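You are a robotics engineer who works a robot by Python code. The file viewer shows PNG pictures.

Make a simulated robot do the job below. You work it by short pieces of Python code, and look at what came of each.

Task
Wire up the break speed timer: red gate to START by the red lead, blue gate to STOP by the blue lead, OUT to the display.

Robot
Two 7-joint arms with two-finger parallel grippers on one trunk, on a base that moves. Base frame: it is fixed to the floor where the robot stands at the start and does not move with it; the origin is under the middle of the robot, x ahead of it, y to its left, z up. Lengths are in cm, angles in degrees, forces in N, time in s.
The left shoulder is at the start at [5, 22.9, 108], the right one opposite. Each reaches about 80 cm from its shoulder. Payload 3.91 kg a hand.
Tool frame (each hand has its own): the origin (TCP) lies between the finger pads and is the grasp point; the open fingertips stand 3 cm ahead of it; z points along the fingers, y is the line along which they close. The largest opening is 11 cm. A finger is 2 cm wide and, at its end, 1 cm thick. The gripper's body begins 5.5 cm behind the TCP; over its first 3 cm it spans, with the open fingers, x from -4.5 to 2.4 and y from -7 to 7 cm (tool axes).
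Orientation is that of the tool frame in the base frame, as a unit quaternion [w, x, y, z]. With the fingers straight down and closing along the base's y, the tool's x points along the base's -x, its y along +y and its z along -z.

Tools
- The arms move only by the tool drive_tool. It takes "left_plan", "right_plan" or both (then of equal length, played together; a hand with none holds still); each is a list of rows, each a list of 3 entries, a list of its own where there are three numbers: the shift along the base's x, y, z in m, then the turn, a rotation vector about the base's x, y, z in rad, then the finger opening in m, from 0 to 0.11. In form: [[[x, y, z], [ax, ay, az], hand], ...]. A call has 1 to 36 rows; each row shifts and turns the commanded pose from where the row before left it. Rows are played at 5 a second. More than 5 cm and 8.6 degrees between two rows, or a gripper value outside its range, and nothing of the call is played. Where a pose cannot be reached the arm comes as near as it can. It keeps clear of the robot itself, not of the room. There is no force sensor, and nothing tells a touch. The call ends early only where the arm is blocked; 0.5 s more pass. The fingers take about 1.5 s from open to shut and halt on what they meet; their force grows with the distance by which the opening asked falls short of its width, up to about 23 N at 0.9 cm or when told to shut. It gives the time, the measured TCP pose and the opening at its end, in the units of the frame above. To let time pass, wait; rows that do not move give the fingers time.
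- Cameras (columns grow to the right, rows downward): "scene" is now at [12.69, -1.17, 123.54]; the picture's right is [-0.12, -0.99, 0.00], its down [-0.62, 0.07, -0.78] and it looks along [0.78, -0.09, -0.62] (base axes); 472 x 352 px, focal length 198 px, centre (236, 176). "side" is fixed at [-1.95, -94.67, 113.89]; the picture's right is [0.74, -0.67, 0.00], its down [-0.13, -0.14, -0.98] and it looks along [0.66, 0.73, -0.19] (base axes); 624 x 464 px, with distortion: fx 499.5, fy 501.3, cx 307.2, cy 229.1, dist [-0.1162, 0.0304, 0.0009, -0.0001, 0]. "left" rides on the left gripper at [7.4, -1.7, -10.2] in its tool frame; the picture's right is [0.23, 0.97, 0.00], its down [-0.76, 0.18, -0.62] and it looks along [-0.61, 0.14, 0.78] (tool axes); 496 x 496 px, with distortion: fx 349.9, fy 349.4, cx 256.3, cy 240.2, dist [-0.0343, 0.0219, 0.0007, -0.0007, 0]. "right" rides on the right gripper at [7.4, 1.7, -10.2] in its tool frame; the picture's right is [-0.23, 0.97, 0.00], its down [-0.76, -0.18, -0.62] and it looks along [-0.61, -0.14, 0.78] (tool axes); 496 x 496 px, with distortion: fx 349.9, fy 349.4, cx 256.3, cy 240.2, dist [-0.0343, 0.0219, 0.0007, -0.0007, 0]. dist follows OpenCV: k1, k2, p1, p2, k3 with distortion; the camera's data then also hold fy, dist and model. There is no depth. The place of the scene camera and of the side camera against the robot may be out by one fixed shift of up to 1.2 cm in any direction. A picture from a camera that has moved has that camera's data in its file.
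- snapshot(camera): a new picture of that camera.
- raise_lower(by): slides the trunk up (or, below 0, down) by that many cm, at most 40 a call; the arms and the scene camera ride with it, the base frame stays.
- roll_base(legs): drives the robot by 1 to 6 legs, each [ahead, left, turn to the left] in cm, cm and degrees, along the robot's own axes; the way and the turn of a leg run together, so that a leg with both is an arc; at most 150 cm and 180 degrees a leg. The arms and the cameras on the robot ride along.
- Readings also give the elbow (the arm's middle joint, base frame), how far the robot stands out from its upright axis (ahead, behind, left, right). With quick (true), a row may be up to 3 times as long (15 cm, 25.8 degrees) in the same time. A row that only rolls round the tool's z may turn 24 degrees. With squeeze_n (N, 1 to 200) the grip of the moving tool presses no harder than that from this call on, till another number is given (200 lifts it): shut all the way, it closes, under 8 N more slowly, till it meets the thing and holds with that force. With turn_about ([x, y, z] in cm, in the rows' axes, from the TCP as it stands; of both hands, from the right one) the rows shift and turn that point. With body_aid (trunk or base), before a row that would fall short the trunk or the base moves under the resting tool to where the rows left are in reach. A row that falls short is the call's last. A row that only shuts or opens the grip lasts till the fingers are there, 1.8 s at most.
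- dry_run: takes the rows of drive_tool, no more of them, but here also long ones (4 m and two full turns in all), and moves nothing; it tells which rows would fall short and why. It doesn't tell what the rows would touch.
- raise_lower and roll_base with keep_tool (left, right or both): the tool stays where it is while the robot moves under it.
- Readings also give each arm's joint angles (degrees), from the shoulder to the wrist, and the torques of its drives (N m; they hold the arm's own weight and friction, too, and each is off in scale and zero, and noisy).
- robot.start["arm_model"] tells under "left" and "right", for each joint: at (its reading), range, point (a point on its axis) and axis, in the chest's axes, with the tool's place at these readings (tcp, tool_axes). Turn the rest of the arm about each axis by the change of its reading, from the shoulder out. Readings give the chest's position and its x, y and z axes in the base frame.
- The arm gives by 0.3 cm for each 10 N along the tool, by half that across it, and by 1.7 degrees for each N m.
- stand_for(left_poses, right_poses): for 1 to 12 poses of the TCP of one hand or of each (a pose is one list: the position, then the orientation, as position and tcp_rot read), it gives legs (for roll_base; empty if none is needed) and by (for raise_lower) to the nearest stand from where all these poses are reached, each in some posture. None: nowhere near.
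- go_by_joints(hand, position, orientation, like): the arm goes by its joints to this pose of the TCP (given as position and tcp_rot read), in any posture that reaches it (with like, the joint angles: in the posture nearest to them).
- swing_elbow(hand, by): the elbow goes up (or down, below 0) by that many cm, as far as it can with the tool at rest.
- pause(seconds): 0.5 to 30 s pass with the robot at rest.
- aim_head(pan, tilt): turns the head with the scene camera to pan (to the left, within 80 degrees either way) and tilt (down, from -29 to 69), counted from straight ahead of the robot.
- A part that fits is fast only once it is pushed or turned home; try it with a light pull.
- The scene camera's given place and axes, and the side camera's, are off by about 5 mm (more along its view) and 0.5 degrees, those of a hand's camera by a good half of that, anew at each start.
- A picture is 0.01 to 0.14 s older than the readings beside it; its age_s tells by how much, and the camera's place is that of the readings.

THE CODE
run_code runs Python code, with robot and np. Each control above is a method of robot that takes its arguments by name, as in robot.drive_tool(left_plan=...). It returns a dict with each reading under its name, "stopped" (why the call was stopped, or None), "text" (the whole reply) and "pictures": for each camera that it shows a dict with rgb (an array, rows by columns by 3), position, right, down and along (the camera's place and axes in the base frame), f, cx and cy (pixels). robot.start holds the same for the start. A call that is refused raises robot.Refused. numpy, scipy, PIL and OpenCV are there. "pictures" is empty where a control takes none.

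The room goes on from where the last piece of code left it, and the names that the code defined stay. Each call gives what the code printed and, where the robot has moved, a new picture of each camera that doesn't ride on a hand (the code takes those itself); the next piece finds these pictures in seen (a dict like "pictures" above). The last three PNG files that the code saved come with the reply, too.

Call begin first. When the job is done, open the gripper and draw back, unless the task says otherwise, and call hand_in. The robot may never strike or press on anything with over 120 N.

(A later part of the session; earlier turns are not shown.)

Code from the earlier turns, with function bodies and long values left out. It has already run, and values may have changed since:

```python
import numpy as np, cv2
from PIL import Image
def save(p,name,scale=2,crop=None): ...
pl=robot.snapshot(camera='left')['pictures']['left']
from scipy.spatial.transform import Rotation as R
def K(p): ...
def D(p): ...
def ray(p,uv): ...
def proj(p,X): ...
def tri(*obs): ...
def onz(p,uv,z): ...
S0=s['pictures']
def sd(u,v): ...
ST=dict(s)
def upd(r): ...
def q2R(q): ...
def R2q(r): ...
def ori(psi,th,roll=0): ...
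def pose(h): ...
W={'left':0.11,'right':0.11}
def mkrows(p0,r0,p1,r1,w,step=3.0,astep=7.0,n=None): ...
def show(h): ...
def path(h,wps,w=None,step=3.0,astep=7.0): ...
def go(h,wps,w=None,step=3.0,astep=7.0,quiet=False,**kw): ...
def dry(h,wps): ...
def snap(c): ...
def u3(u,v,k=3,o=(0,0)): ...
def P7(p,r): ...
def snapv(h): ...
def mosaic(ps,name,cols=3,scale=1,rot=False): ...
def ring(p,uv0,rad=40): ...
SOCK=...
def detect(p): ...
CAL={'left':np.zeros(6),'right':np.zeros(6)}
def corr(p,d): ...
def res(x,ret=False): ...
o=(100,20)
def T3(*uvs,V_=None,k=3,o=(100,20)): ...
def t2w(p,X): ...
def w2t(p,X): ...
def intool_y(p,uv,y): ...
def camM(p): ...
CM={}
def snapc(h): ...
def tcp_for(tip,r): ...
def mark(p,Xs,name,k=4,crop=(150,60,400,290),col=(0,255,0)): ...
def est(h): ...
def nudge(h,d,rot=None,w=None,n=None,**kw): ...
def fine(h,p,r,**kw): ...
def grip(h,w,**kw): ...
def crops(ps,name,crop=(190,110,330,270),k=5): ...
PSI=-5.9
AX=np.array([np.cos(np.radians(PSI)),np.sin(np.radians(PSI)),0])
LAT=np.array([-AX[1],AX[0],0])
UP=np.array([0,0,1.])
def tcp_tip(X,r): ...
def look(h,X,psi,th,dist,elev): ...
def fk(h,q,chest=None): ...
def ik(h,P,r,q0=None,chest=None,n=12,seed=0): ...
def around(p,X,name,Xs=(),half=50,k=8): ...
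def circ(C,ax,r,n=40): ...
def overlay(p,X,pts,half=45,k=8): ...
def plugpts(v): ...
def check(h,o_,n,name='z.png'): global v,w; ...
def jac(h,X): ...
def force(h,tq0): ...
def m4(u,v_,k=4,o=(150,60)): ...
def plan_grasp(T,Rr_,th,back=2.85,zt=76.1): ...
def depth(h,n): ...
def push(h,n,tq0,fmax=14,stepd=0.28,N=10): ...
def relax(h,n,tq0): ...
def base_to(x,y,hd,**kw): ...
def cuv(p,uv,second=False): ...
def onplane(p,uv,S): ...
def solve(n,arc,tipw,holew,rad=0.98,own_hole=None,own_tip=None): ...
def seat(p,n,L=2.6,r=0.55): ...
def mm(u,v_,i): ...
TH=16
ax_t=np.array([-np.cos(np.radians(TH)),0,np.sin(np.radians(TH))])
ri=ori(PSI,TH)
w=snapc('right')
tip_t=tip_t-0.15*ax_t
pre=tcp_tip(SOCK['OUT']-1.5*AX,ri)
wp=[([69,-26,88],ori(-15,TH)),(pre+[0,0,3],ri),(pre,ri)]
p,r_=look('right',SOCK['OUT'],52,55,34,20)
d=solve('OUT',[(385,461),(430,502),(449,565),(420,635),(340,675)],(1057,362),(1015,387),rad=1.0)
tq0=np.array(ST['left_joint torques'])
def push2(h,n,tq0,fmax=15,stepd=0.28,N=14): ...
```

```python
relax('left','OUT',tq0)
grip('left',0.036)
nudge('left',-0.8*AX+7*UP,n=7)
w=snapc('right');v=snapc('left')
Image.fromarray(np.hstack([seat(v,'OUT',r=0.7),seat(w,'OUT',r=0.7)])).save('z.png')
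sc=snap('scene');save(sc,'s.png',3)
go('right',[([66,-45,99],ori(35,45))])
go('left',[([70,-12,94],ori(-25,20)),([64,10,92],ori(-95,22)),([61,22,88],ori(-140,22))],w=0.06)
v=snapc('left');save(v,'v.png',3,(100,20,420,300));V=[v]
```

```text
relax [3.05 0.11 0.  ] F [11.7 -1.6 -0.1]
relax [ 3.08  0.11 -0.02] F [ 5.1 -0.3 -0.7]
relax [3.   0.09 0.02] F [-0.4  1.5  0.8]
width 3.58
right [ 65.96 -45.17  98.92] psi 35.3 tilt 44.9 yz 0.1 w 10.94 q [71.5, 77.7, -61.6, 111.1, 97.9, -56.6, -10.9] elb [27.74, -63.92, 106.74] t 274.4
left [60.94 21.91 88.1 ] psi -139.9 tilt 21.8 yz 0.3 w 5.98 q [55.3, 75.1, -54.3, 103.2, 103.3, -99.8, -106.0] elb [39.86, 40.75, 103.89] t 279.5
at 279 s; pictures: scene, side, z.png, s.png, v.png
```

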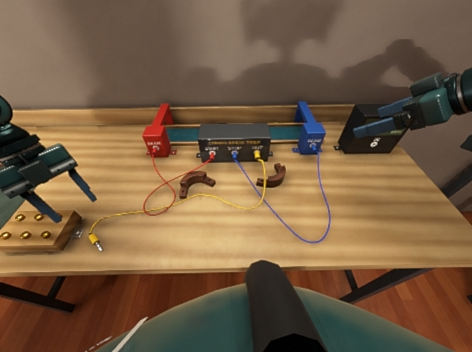

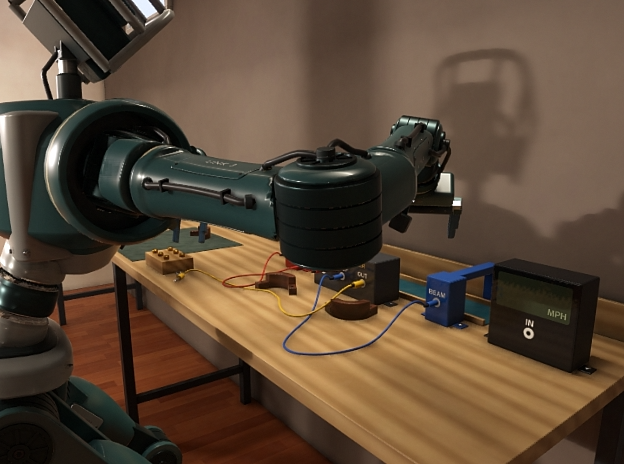

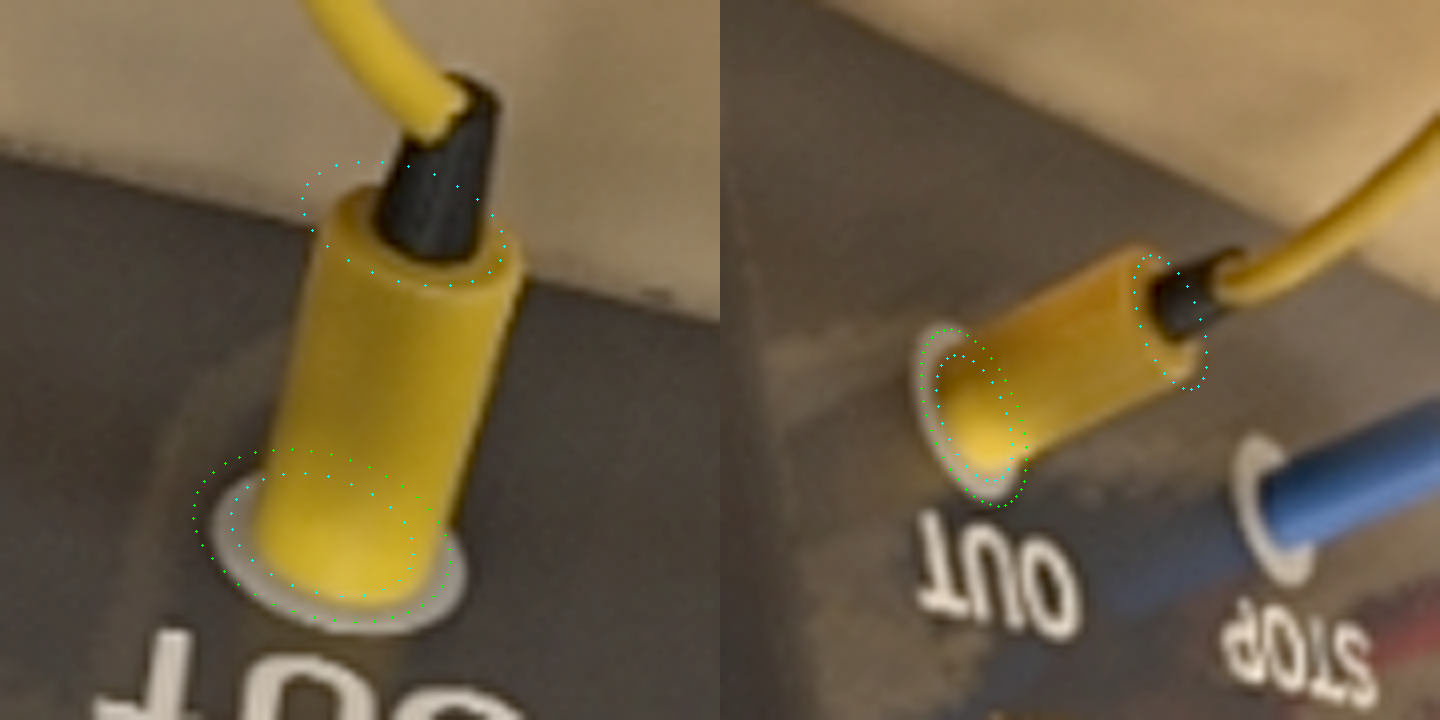

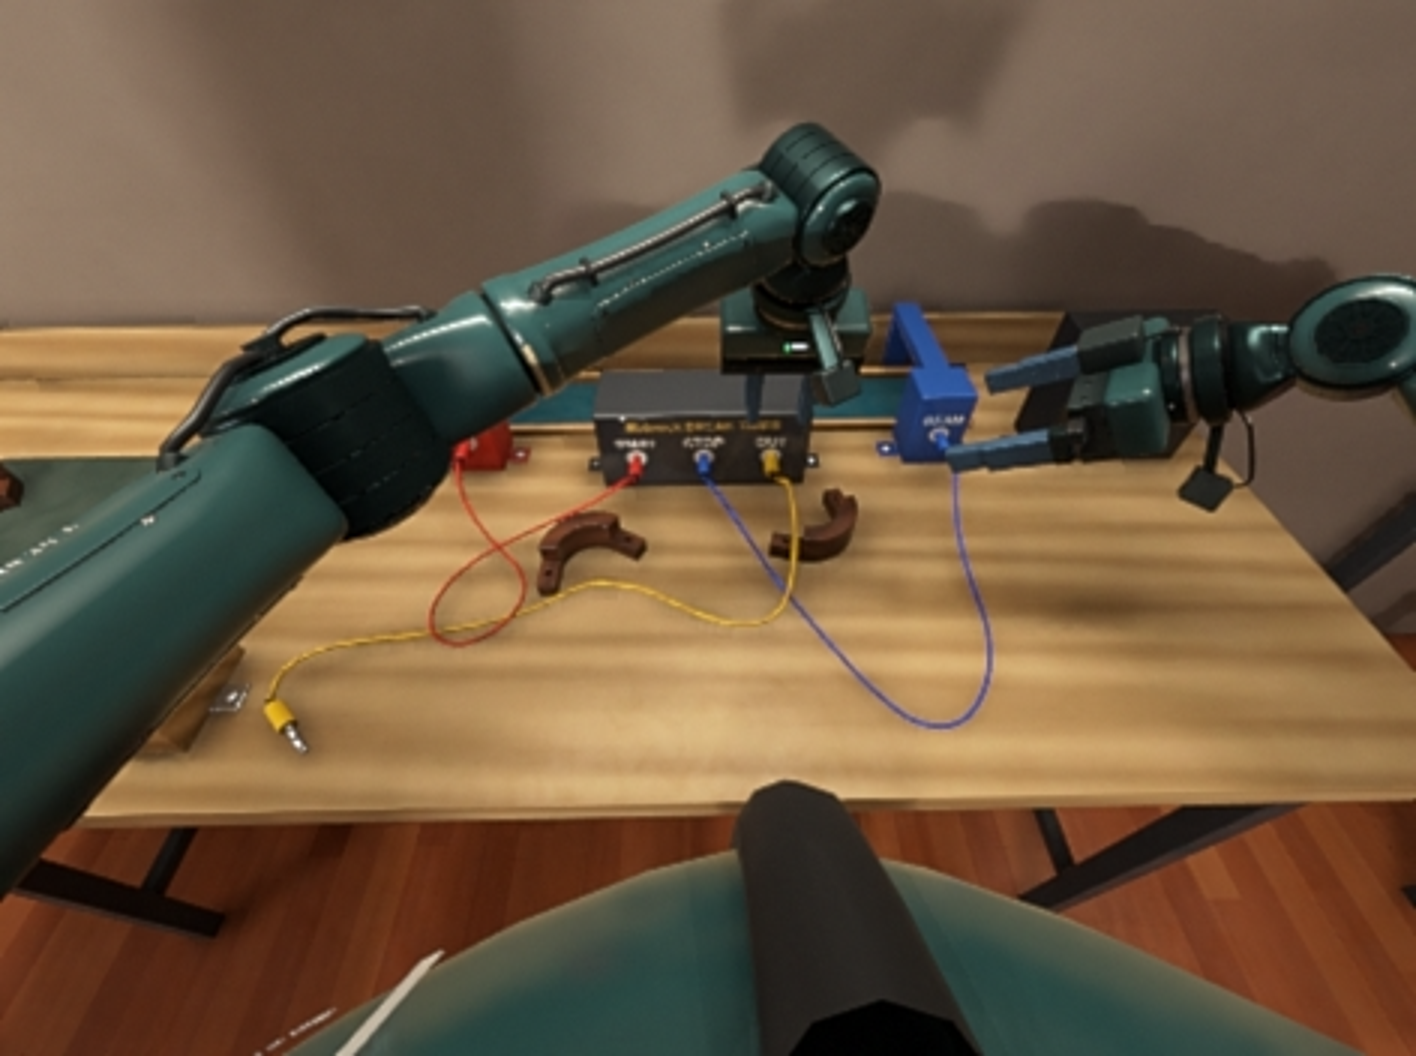

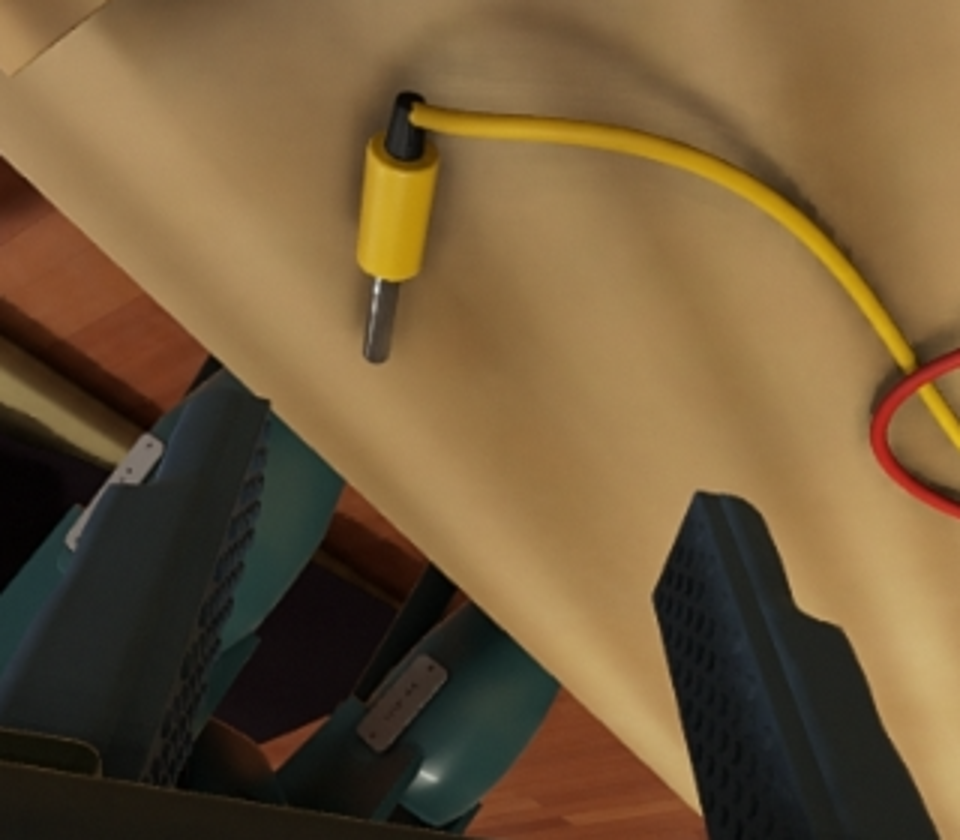

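```python
plc=corr(pl,CAL['left'])
for a,b_ in [((408,339),(110,172)),((390,405),(157,164)),((558,384),(73,152))]: print(tri((plc,u3(*a,2)),(S0['side'],sd(*b_))))
print(tri((plc,u3(372,290,2)),(S0['side'],sd(97,189))))
T=onz(v,u3(376,352,3,o),76.7);Rr_=onz(v,u3(403,150,3,o),76.7);print(T,Rr_,np.linalg.norm(T-Rr_))
TH=25;ax_t=np.array([-np.cos(np.radians(TH)),0,np.sin(np.radians(TH))]);ri=ori(PSI,TH)
G,rg=plan_grasp(T,Rr_,TH,zt=76.0,back=4.2)
print('cam',G+rg.apply(CM['left'][0]),'body corners',[(G+rg.apply([2.4,y,-5.5])).round(1) for y in(-7,7)])
dry('left',[(G+[0,0,3],rg),(G,rg)])
go('left',[(G+[0,0,3.5],rg)],w=0.034,step=1.5)
v=snapc('left');mark(v,[T,Rr_],'v.png');save(snap('side'),'s.png',8,(120,190,270,310))
```

```text
(array([57.87, 30.22, 80.14]), [0.17, 0.17])
(array([62.45, 29.75, 80.2 ]), [0.2, 0.2])
(array([58.51, 39.16, 80.4 ]), [0.05, 0.05])
(array([55.55, 27.92, 79.48]), [0.02, 0.02])
[54.06 18.71 76.7 ] [58.03 22.3  76.7 ] 5.352476062534048
psi -137.8775248403572 fingertip [57.18 21.53 76.52]
cam [65.22264689 31.3694325  85.60249378] body corners [array([56.8, 30.6, 83.2]), array([66.1, 20.2, 83.2])]
every row is in reach
left [58.24 22.37 82.84] psi -137.9 tilt 24.8 yz -0.0 w 3.38 q [47.3, 78.6, -56.4, 105.0, 103.9, -91.5, -108.0] elb [37.61, 41.35, 103.58] t 280.9
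at 281 s; pictures: scene, side, v.png, s.png
```

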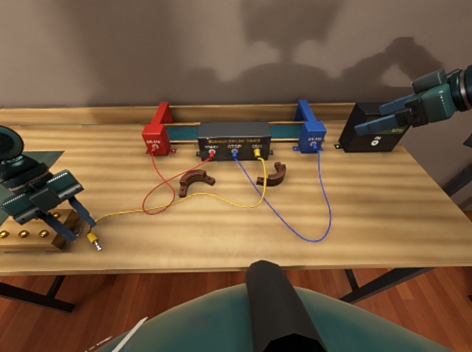

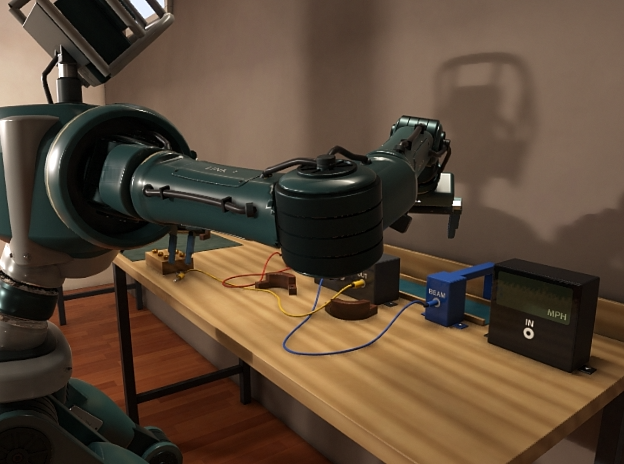

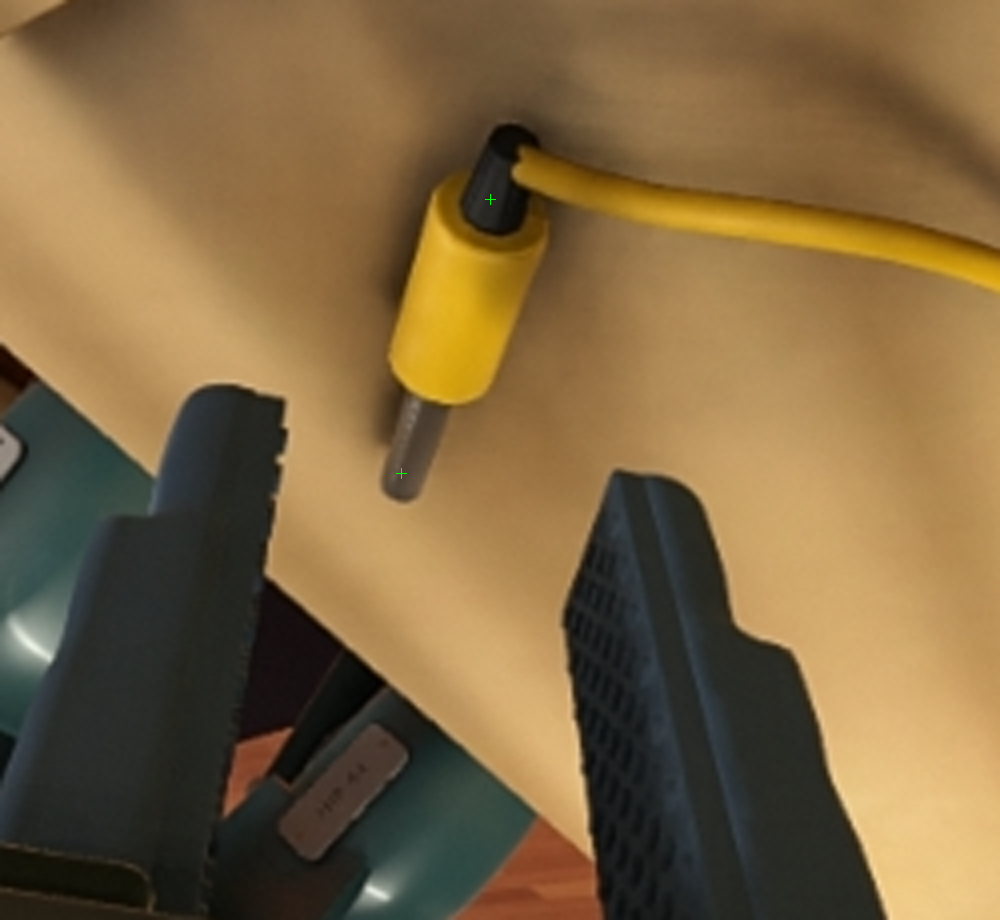

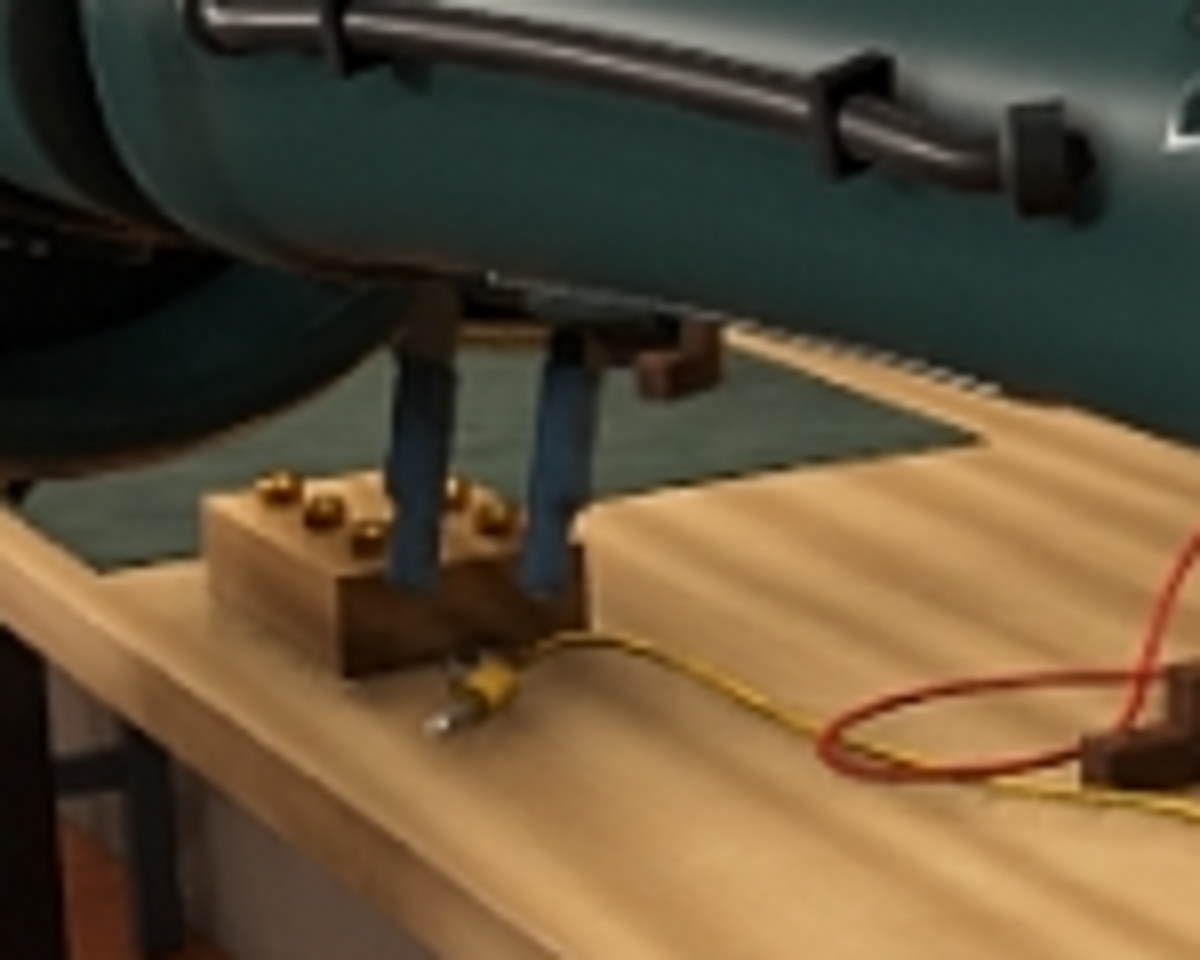

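```python
T=onz(v,m4(401,486),76.7);Rr_=onz(v,m4(490,214),76.7);print(T,Rr_,np.linalg.norm(T-Rr_))
G,rg=plan_grasp(T,Rr_,TH,zt=75.98,back=4.25)
W['left']=0.028
v=fine('left',G+[0,0,0.8],rg);v=fine('left',G,rg);mark(v,[T,Rr_],'v.png')
```

```text
[53.87 18.46 76.7 ] [57.91 22.12 76.7 ] 5.45134845703336
psi -137.82529175837004 fingertip [57.02 21.31 76.5 ]
at [57.97 22.14 79.95] err [ 0.01 -0.03 -0.07] [ 0.2 -0.  -0.1] tq [8.1, 4.99, 5.42, 2.1, 0.24, -0.01, -0.01]
at [57.95 22.22 79.28] err [-0.01  0.06  0.05] [-0.4  0.1 -0.2] tq [8.2, 4.75, 5.62, 1.86, 0.29, -0.04, 0.05]
at 282 s; pictures: scene, side, v.png
```

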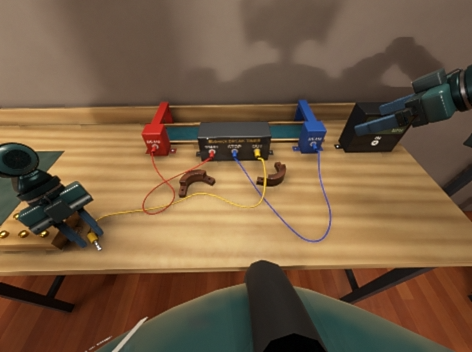

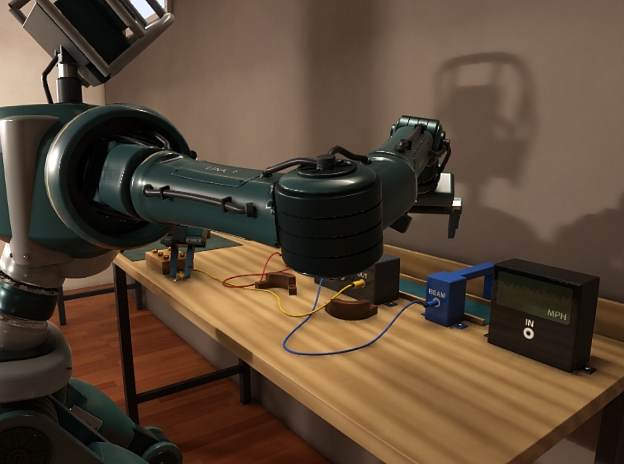

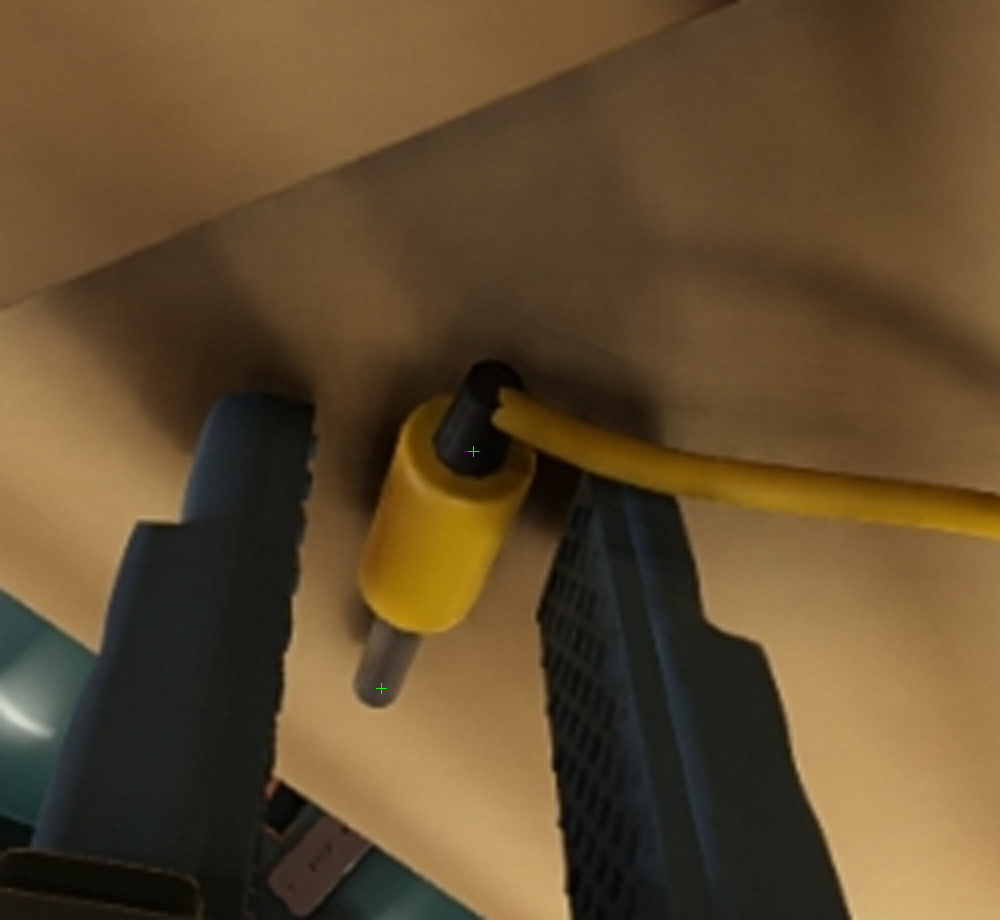

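```python
nudge('left',rg.apply([0,0.1,0])+[0,0,-0.05],n=1);Pm,_,v=est('left')
grip('left',0.02);grip('left',0.0)
g0=snapc('left')
tip_t=g0['tool'][1].inv().apply(T-(g0['tool'][0]+g0['read'][0]+2*Pm)/4);print(tip_t);tip_t[1]=-0.08
nudge('left',[0,-0.5,3],n=4);g1=snapc('left')
Image.fromarray(np.hstack([overlay(g,t2w(g,tip_t-3*ax_t),[(plugpts(g),(0,255,255))],half=60,k=6) for g in (g0,g1)])).save('v.png')
wp=[([54,12,83.5],ori(-125,TH)),([53,0,84],ori(-105,TH)),([53.5,-12,86],ori(-88,TH))]
dry('left',wp)
go('left',wp,step=1.0,astep=3);save(snap('scene'),'s.png',4,(0,90,360,290));save(snap('side'),'s2.png',5,(130,220,420,380))
```

```text
width 1.97
width 1.25
[-3.96669227 -0.13409208  4.58899437]
every row is in reach
left [ 53.34 -11.68  86.01] psi -87.8 tilt 24.9 yz -0.2 w 1.25 q [57.0, 33.0, -66.3, 128.4, 68.6, -84.8, 4.6] elb [52.38, 24.8, 93.92] t 293.8
at 294 s; pictures: scene, side, v.png, s.png, s2.png
```

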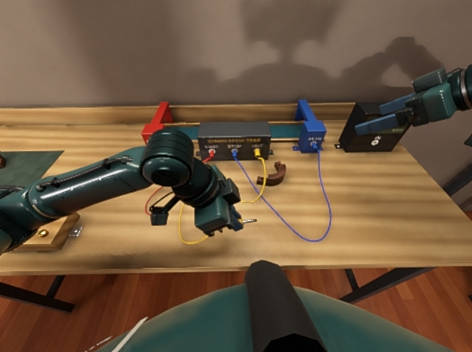

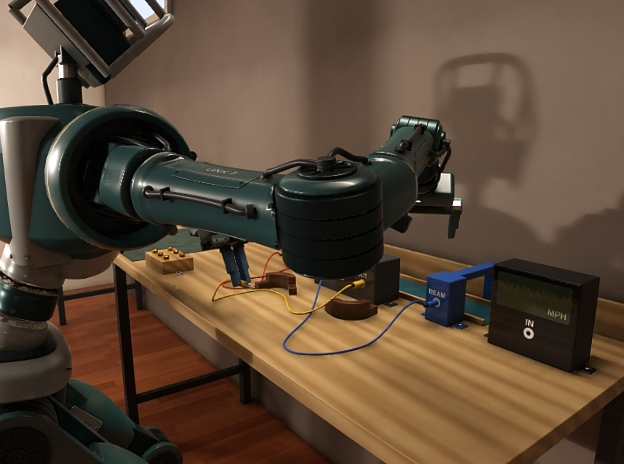

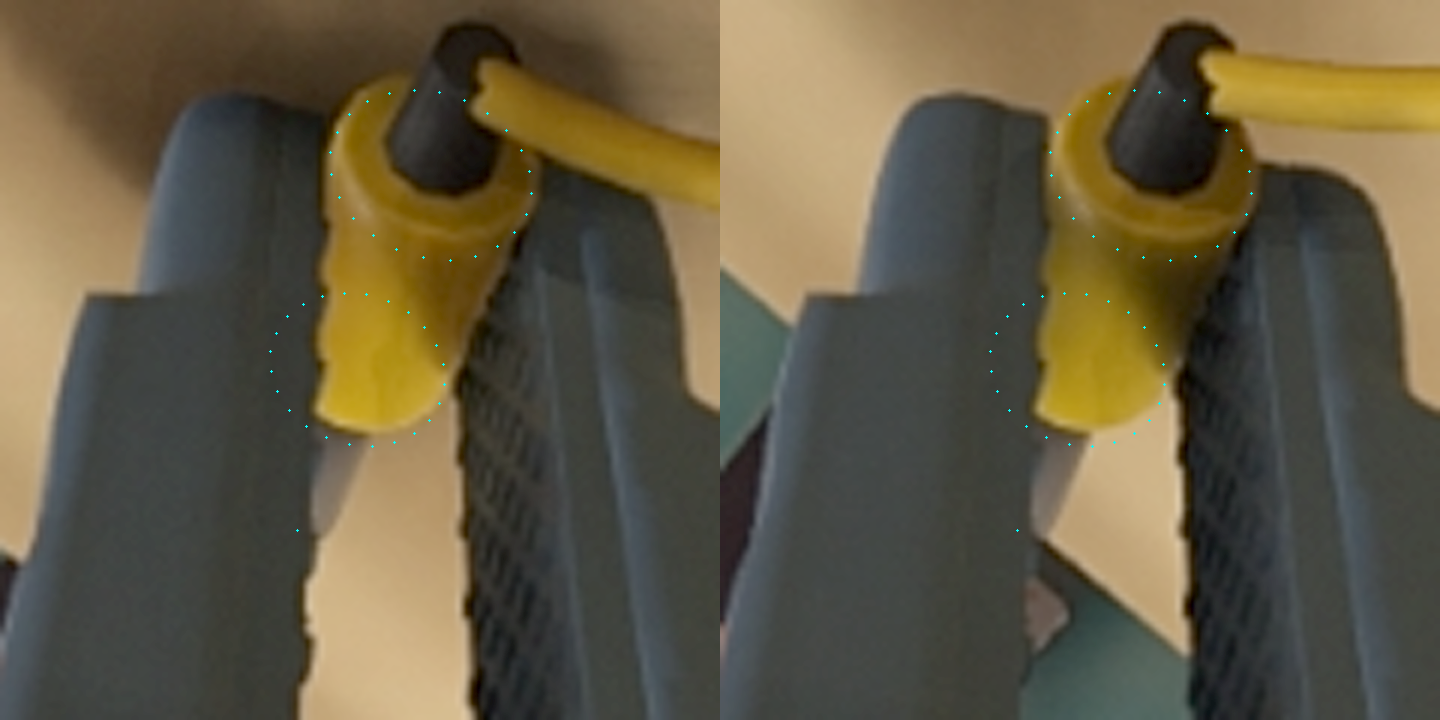

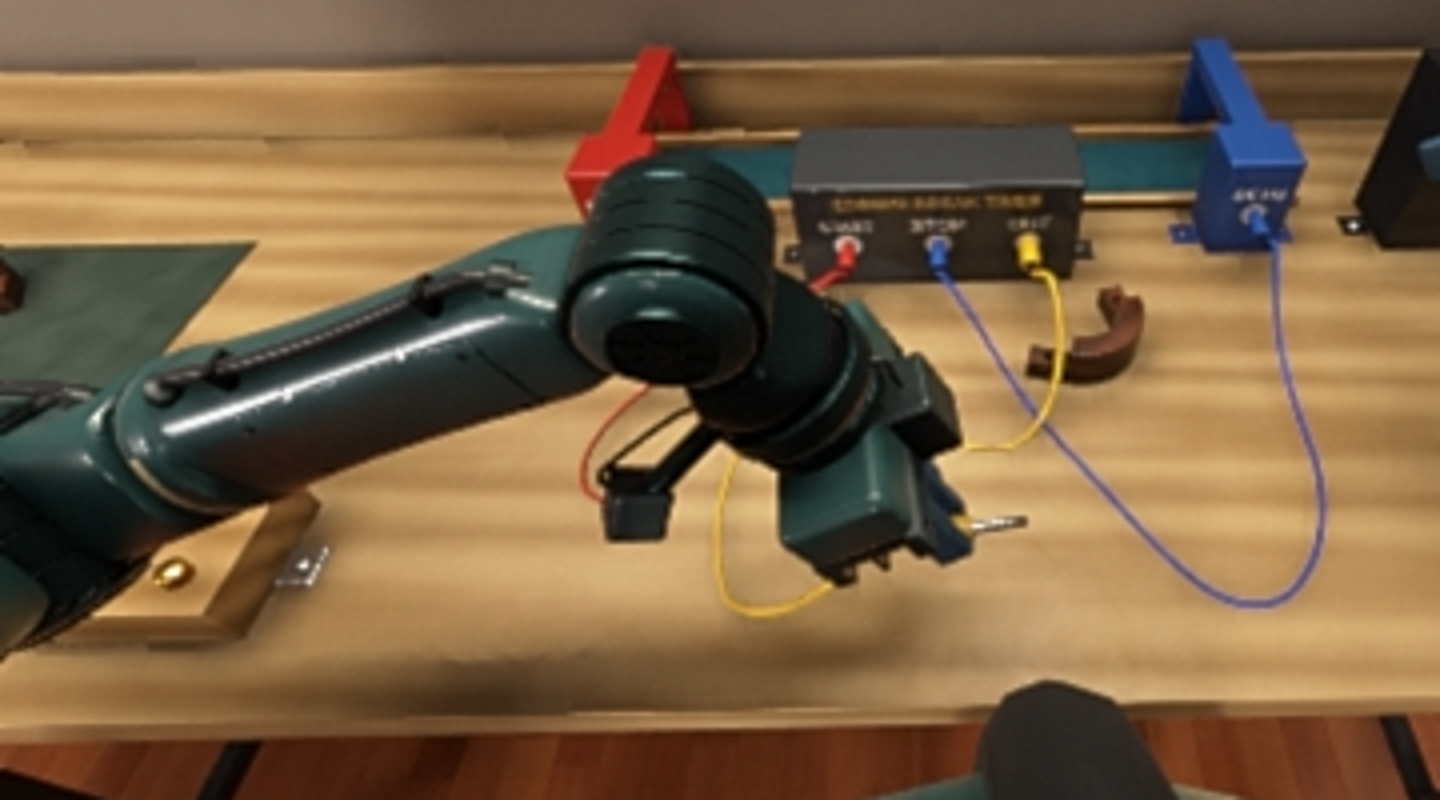

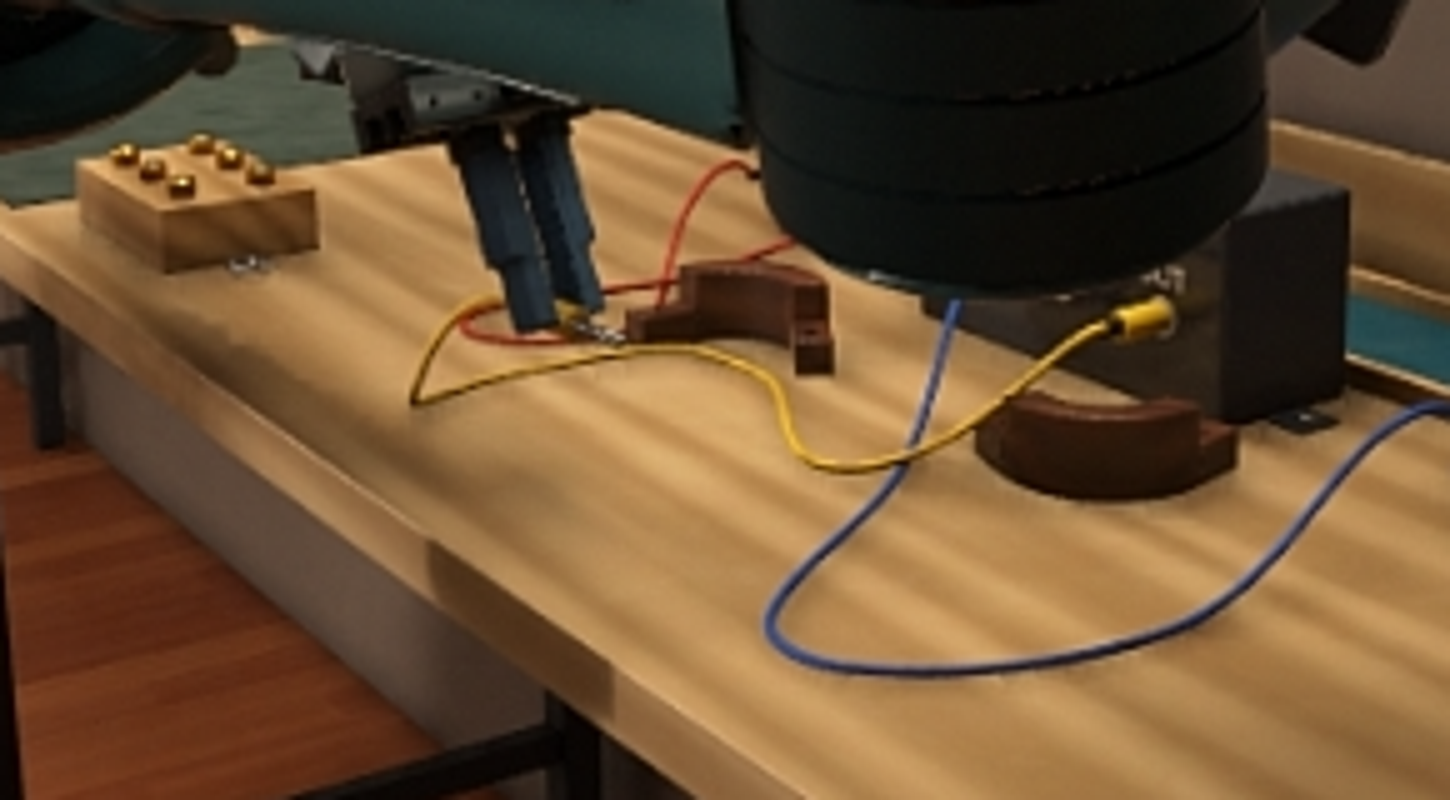

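```python
tip_t=tip_t-0.15*ax_t
go('left',[([57,-24,90],ori(-68,TH))],step=1.0,astep=3)
go('right',[([62,-62,102],ori(30,45))])
upd(robot.aim_head(pan=-65,tilt=40));a=snap('scene');save(a,'s.png',3)
upd(robot.aim_head(pan=0,tilt=48))
def chest(x,y,hd): return (np.array([x,y,108.]),R.from_euler('z',hd,degrees=True).as_matrix())
fin=tcp_tip(SOCK['IN']+3.3*AX,ri);p,r_=look('right',SOCK['IN'],50,55,34,20);print(fin,p)
for st in [(20,-35,-22),(21,-38,-20),(19,-42,-18)]:
    print(st,[q.round() for q in ik('left',fin,ri,q0=[75,10,-75,80,55,-85,60],chest=chest(*st))],[q.round() for q in ik('right',p,r_,q0=[65,60,-65,100,110,-45,-38],chest=chest(*st))])
```

```text
left [ 57.07 -24.13  89.96] psi -68.0 tilt 25.0 yz 0.3 w 1.25 q [65.7, 7.1, -68.6, 108.4, 58.2, -91.9, 28.2] elb [56.42, 11.06, 95.61] t 297.1
right [ 62.03 -61.92 102.05] psi 30.4 tilt 44.9 yz 0.4 w 10.94 q [69.6, 89.4, -55.7, 91.2, 116.5, -67.1, -37.1] elb [21.39, -64.63, 108.28] t 298.6
[ 76.45388045 -60.63701551  82.78892214] [ 67.56715175 -76.63451198  91.96051761]
(20, -35, -22) [array([ 81.,  -5., -91.,  49.,  59., -77.,  75.])] [array([ 70.,  47., -65.,  72., 120., -62., -61.])]
(21, -38, -20) [array([ 82.,  -0., -93.,  60.,  60., -78.,  79.])] [array([ 68.,  53., -67.,  83., 119., -56., -56.])]
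(19, -42, -18) [array([ 82.,   4., -92.,  63.,  60., -77.,  76.])] [array([ 70.,  52., -69.,  86., 116., -52., -50.])]
at 302 s; pictures: scene, side, s.png
```

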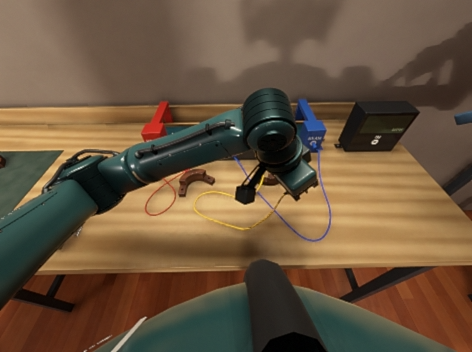

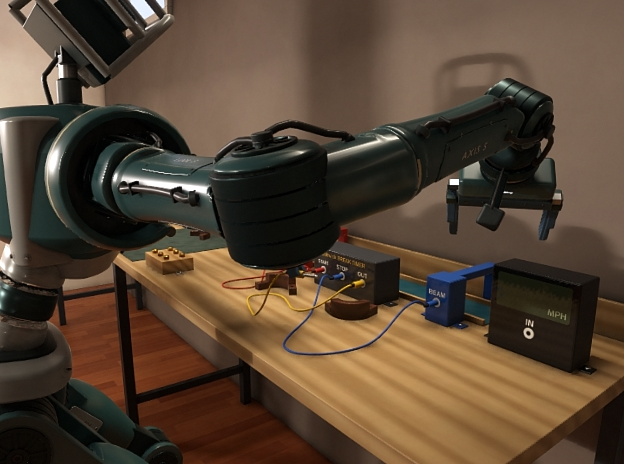

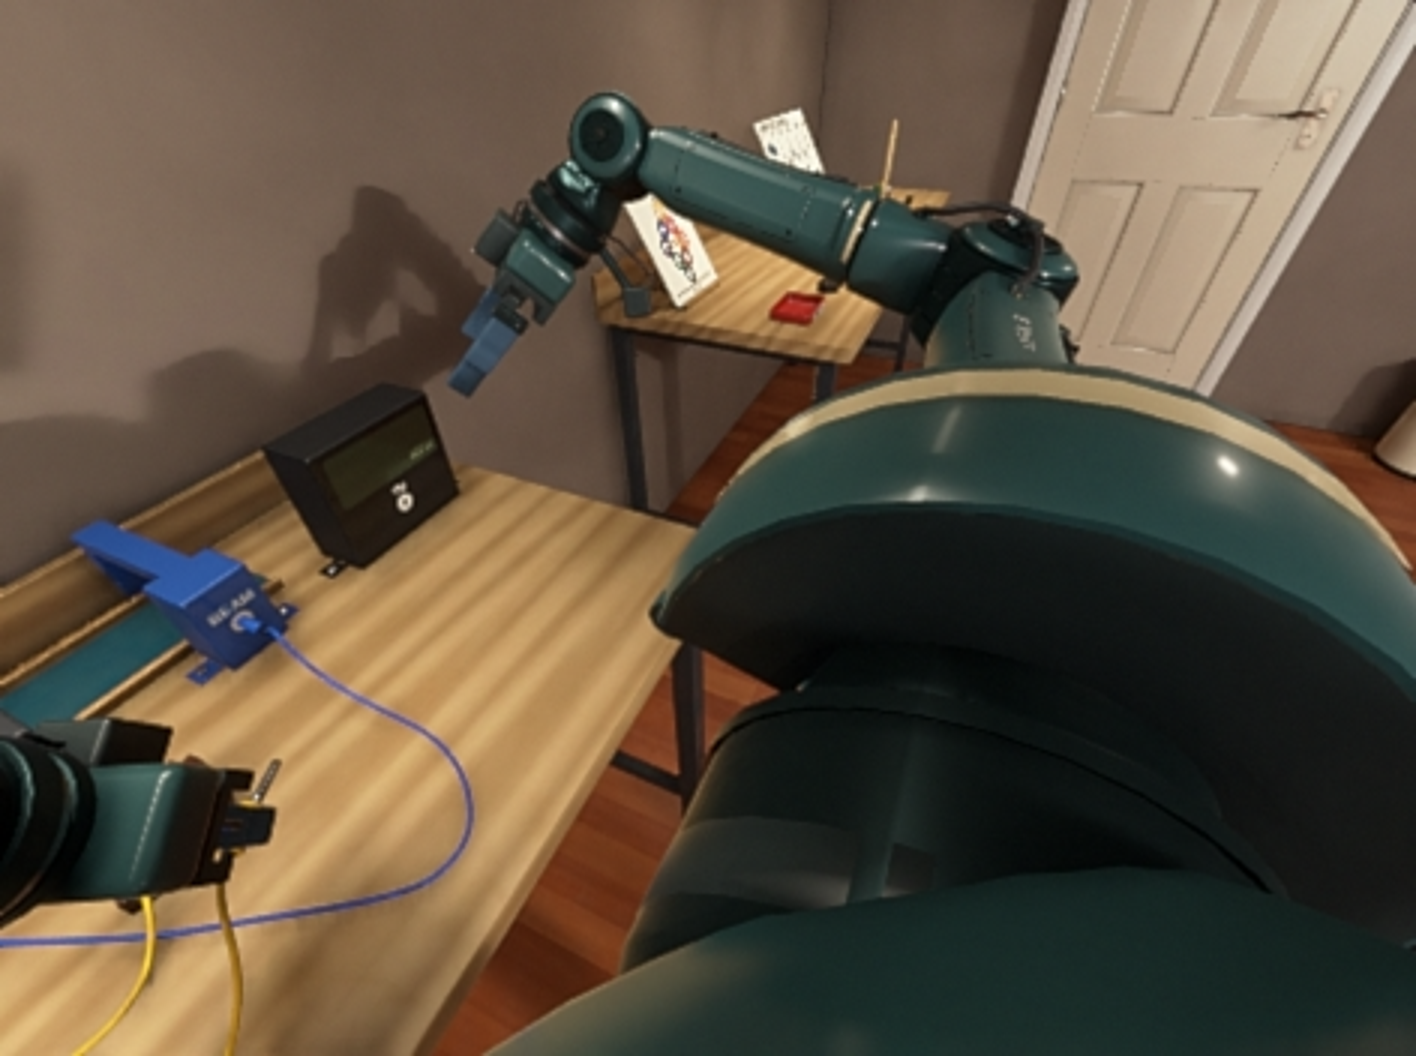

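```python
go('left',[([65,-22,91],ori(-35,TH))],step=1.0,astep=3)
r=upd(robot.roll_base(legs=[[0,0,-14]],keep_tool='right'));print(r['robot x, y, heading']);show('left');show('right')
r=upd(robot.roll_base(legs=[[0,0,-14]],keep_tool='right'));print(r['robot x, y, heading']);show('left');show('right')
upd(robot.aim_head(pan=20,tilt=48));save(snap('scene'),'s.png',3)
```

```text
left [ 64.87 -21.98  91.01] psi -34.9 tilt 25.2 yz -0.4 w 1.25 q [67.8, 6.5, -66.1, 99.6, 49.6, -97.6, 50.3] elb [56.92, 10.4, 97.26] t 304.8
[20.43, -10.03, -20.0]
left [ 60.81 -32.23  90.93] psi -49.0 tilt 25.1 yz -0.4 w 1.25 q [67.4, 6.6, -66.6, 99.6, 49.1, -97.1, 50.2] elb [60.69, 1.27, 97.29] t 307.2
right [ 62.11 -61.78 101.97] psi 30.1 tilt 44.9 yz 0.4 w 10.94 q [76.5, 62.6, -57.3, 80.6, 106.0, -72.2, -35.5] elb [22.15, -63.91, 105.6] t 307.2
[20.34, -10.12, -34.2]
left [ 54.26 -41.42  91.16] psi -62.8 tilt 25.1 yz -0.3 w 1.25 q [67.4, 6.6, -66.6, 99.6, 49.1, -97.1, 50.2] elb [62.48, -9.0, 97.49] t 309.8
right [ 62.19 -61.62 101.92] psi 30.2 tilt 44.8 yz 0.5 w 10.94 q [83.7, 37.4, -62.8, 63.1, 104.2, -74.3, -41.4] elb [23.42, -60.62, 106.64] t 309.8
at 311 s; pictures: scene, side, s.png
```

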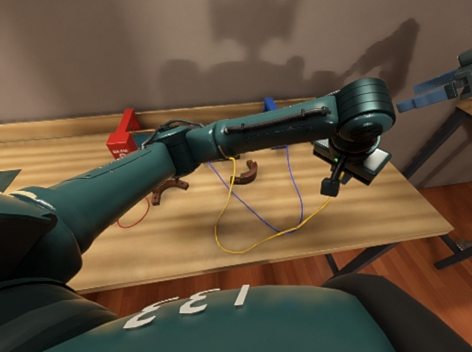

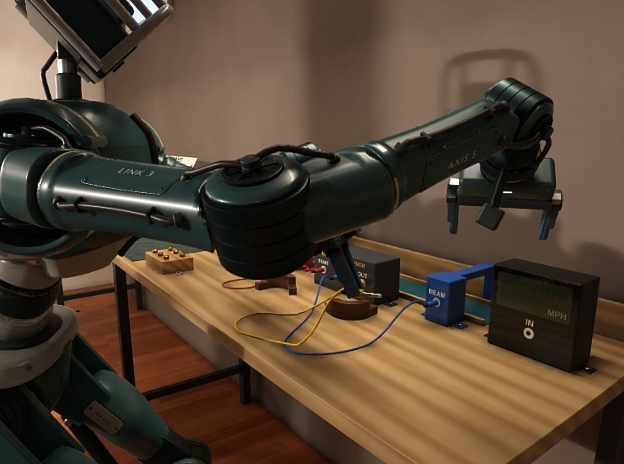

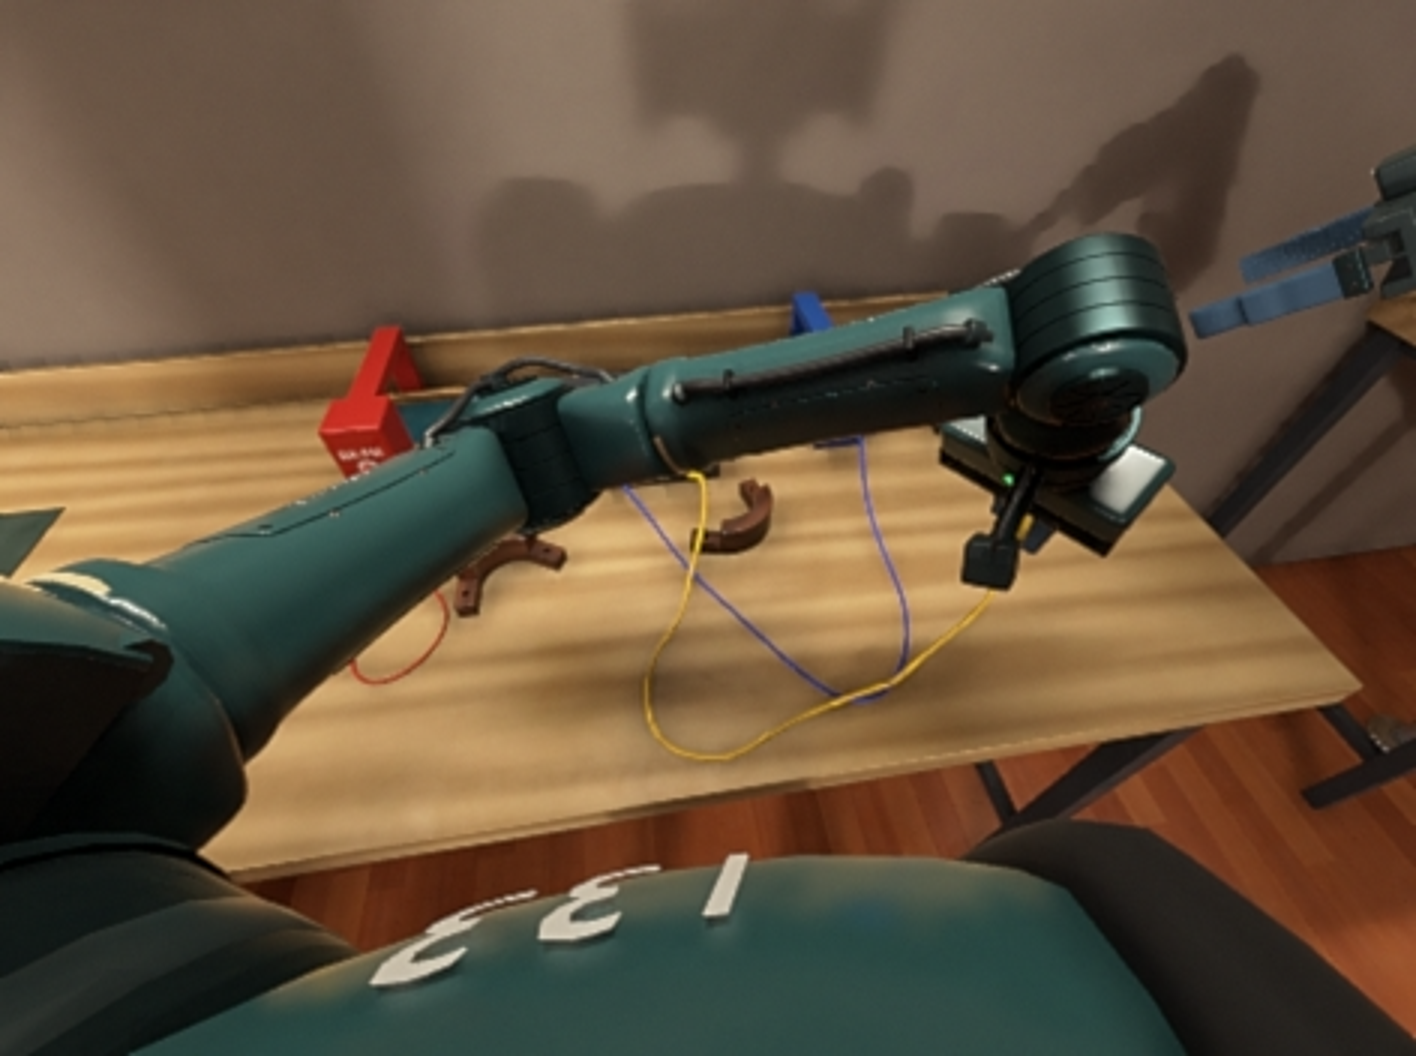

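```python
go('left',[([60,-36,90],ori(-45,TH))],step=1.0,astep=3)
base_to(22,-30,ST['robot x, y, heading'][2]);show('left');show('right')
upd(robot.aim_head(pan=5,tilt=48))
pre=tcp_tip(SOCK['IN']-2.0*AX,ri)
dry('left',[(pre+[-2,1,4],ri),(pre,ri),(fin,ri)])
for ps,d_ in[(50,34),(42,33)]:
    p,r_=look('right',SOCK['IN'],ps,55,d_,20);print(p);dry('right',[(p,r_)])
```

```text
left [ 60.21 -35.9   89.84] psi -45.0 tilt 24.6 yz 0.1 w 1.25 q [64.2, 15.4, -63.9, 105.1, 45.5, -102.6, 61.3] elb [64.04, -3.96, 96.05] t 313.0
[22.4, -29.46, -34.2] [22.26, -29.48, 108.61]
left [ 62.01 -55.49  89.83] psi -44.7 tilt 24.7 yz 0.2 w 1.25 q [64.2, 15.4, -63.9, 105.1, 45.5, -102.6, 61.3] elb [65.94, -23.68, 95.83] t 315.1
right [ 64.44 -81.18 102.  ] psi 30.3 tilt 44.8 yz 0.5 w 10.94 q [83.7, 37.4, -62.8, 63.1, 104.3, -74.3, -41.4] elb [25.55, -80.25, 106.52] t 315.1
every row is in reach
[ 67.56715175 -76.63451198  91.96051761]
every row is in reach
[ 66.18653614 -74.32869803  91.61849747]
every row is in reach
at 316 s; pictures: scene, side
```

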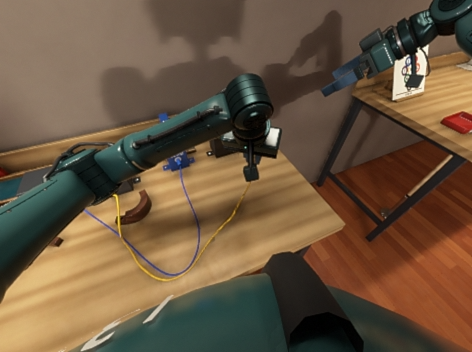

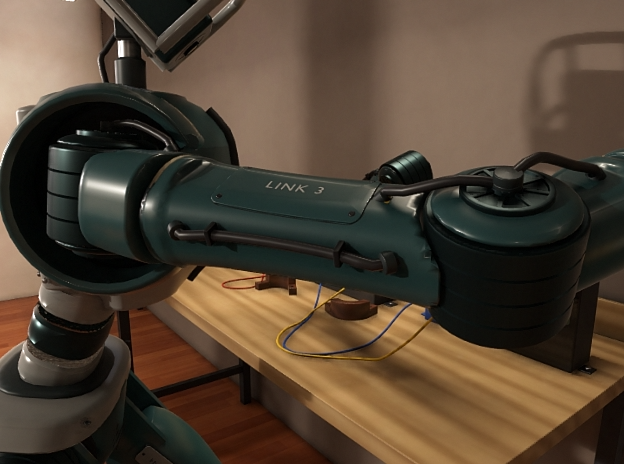

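```python
upd(robot.swing_elbow(hand='left',by=6));show('left')
go('left',[(pre+[-2,1,4],ri),(pre,ri)],step=1.0,astep=3)
p,r_=look('right',SOCK['IN'],50,55,34,20)
go('right',[(p+[0,-2,4],r_),(p,r_)])
fine('left',tcp_tip(SOCK['IN']-1.0*AX+0.2*UP,ri),ri)
check('left','right','IN');save(w,'w.png')
```

```text
left [ 62.01 -55.47  90.01] psi -44.7 tilt 24.7 yz 0.2 w 1.25 q [76.6, 19.5, -77.4, 105.1, 56.2, -92.8, 69.4] elb [68.04, -22.8, 101.99] t 317.2
left [ 71.1  -59.96  82.68] psi -6.0 tilt 25.2 yz 0.3 w 1.25 q [72.4, 5.6, -79.4, 69.7, 45.4, -92.0, 89.2] elb [64.43, -29.28, 99.52] t 321.8
right [ 67.47 -76.55  92.17] psi 50.2 tilt 55.0 yz 0.0 w 10.94 q [71.9, 25.6, -56.3, 46.3, 112.5, -77.5, -73.0] elb [30.0, -77.06, 100.85] t 323.5
at [ 72.31 -60.27  82.98] err [ 0.13 -0.07 -0.01] [-0.2  0.1 -0.1] tq [18.13, -0.48, 5.28, 2.45, -0.41, 0.11, 0.07]
tip-sock (ax,lat,up) cam [-0.92 -0.11  0.23] read [-0.81 -0.04  0.14] axis [-0.1 -0. ] w 1.25 tq [18.13, -0.48, 5.28, 2.45, -0.41, 0.11, 0.07]
at 324 s; pictures: scene, side, z.png, w.png
```

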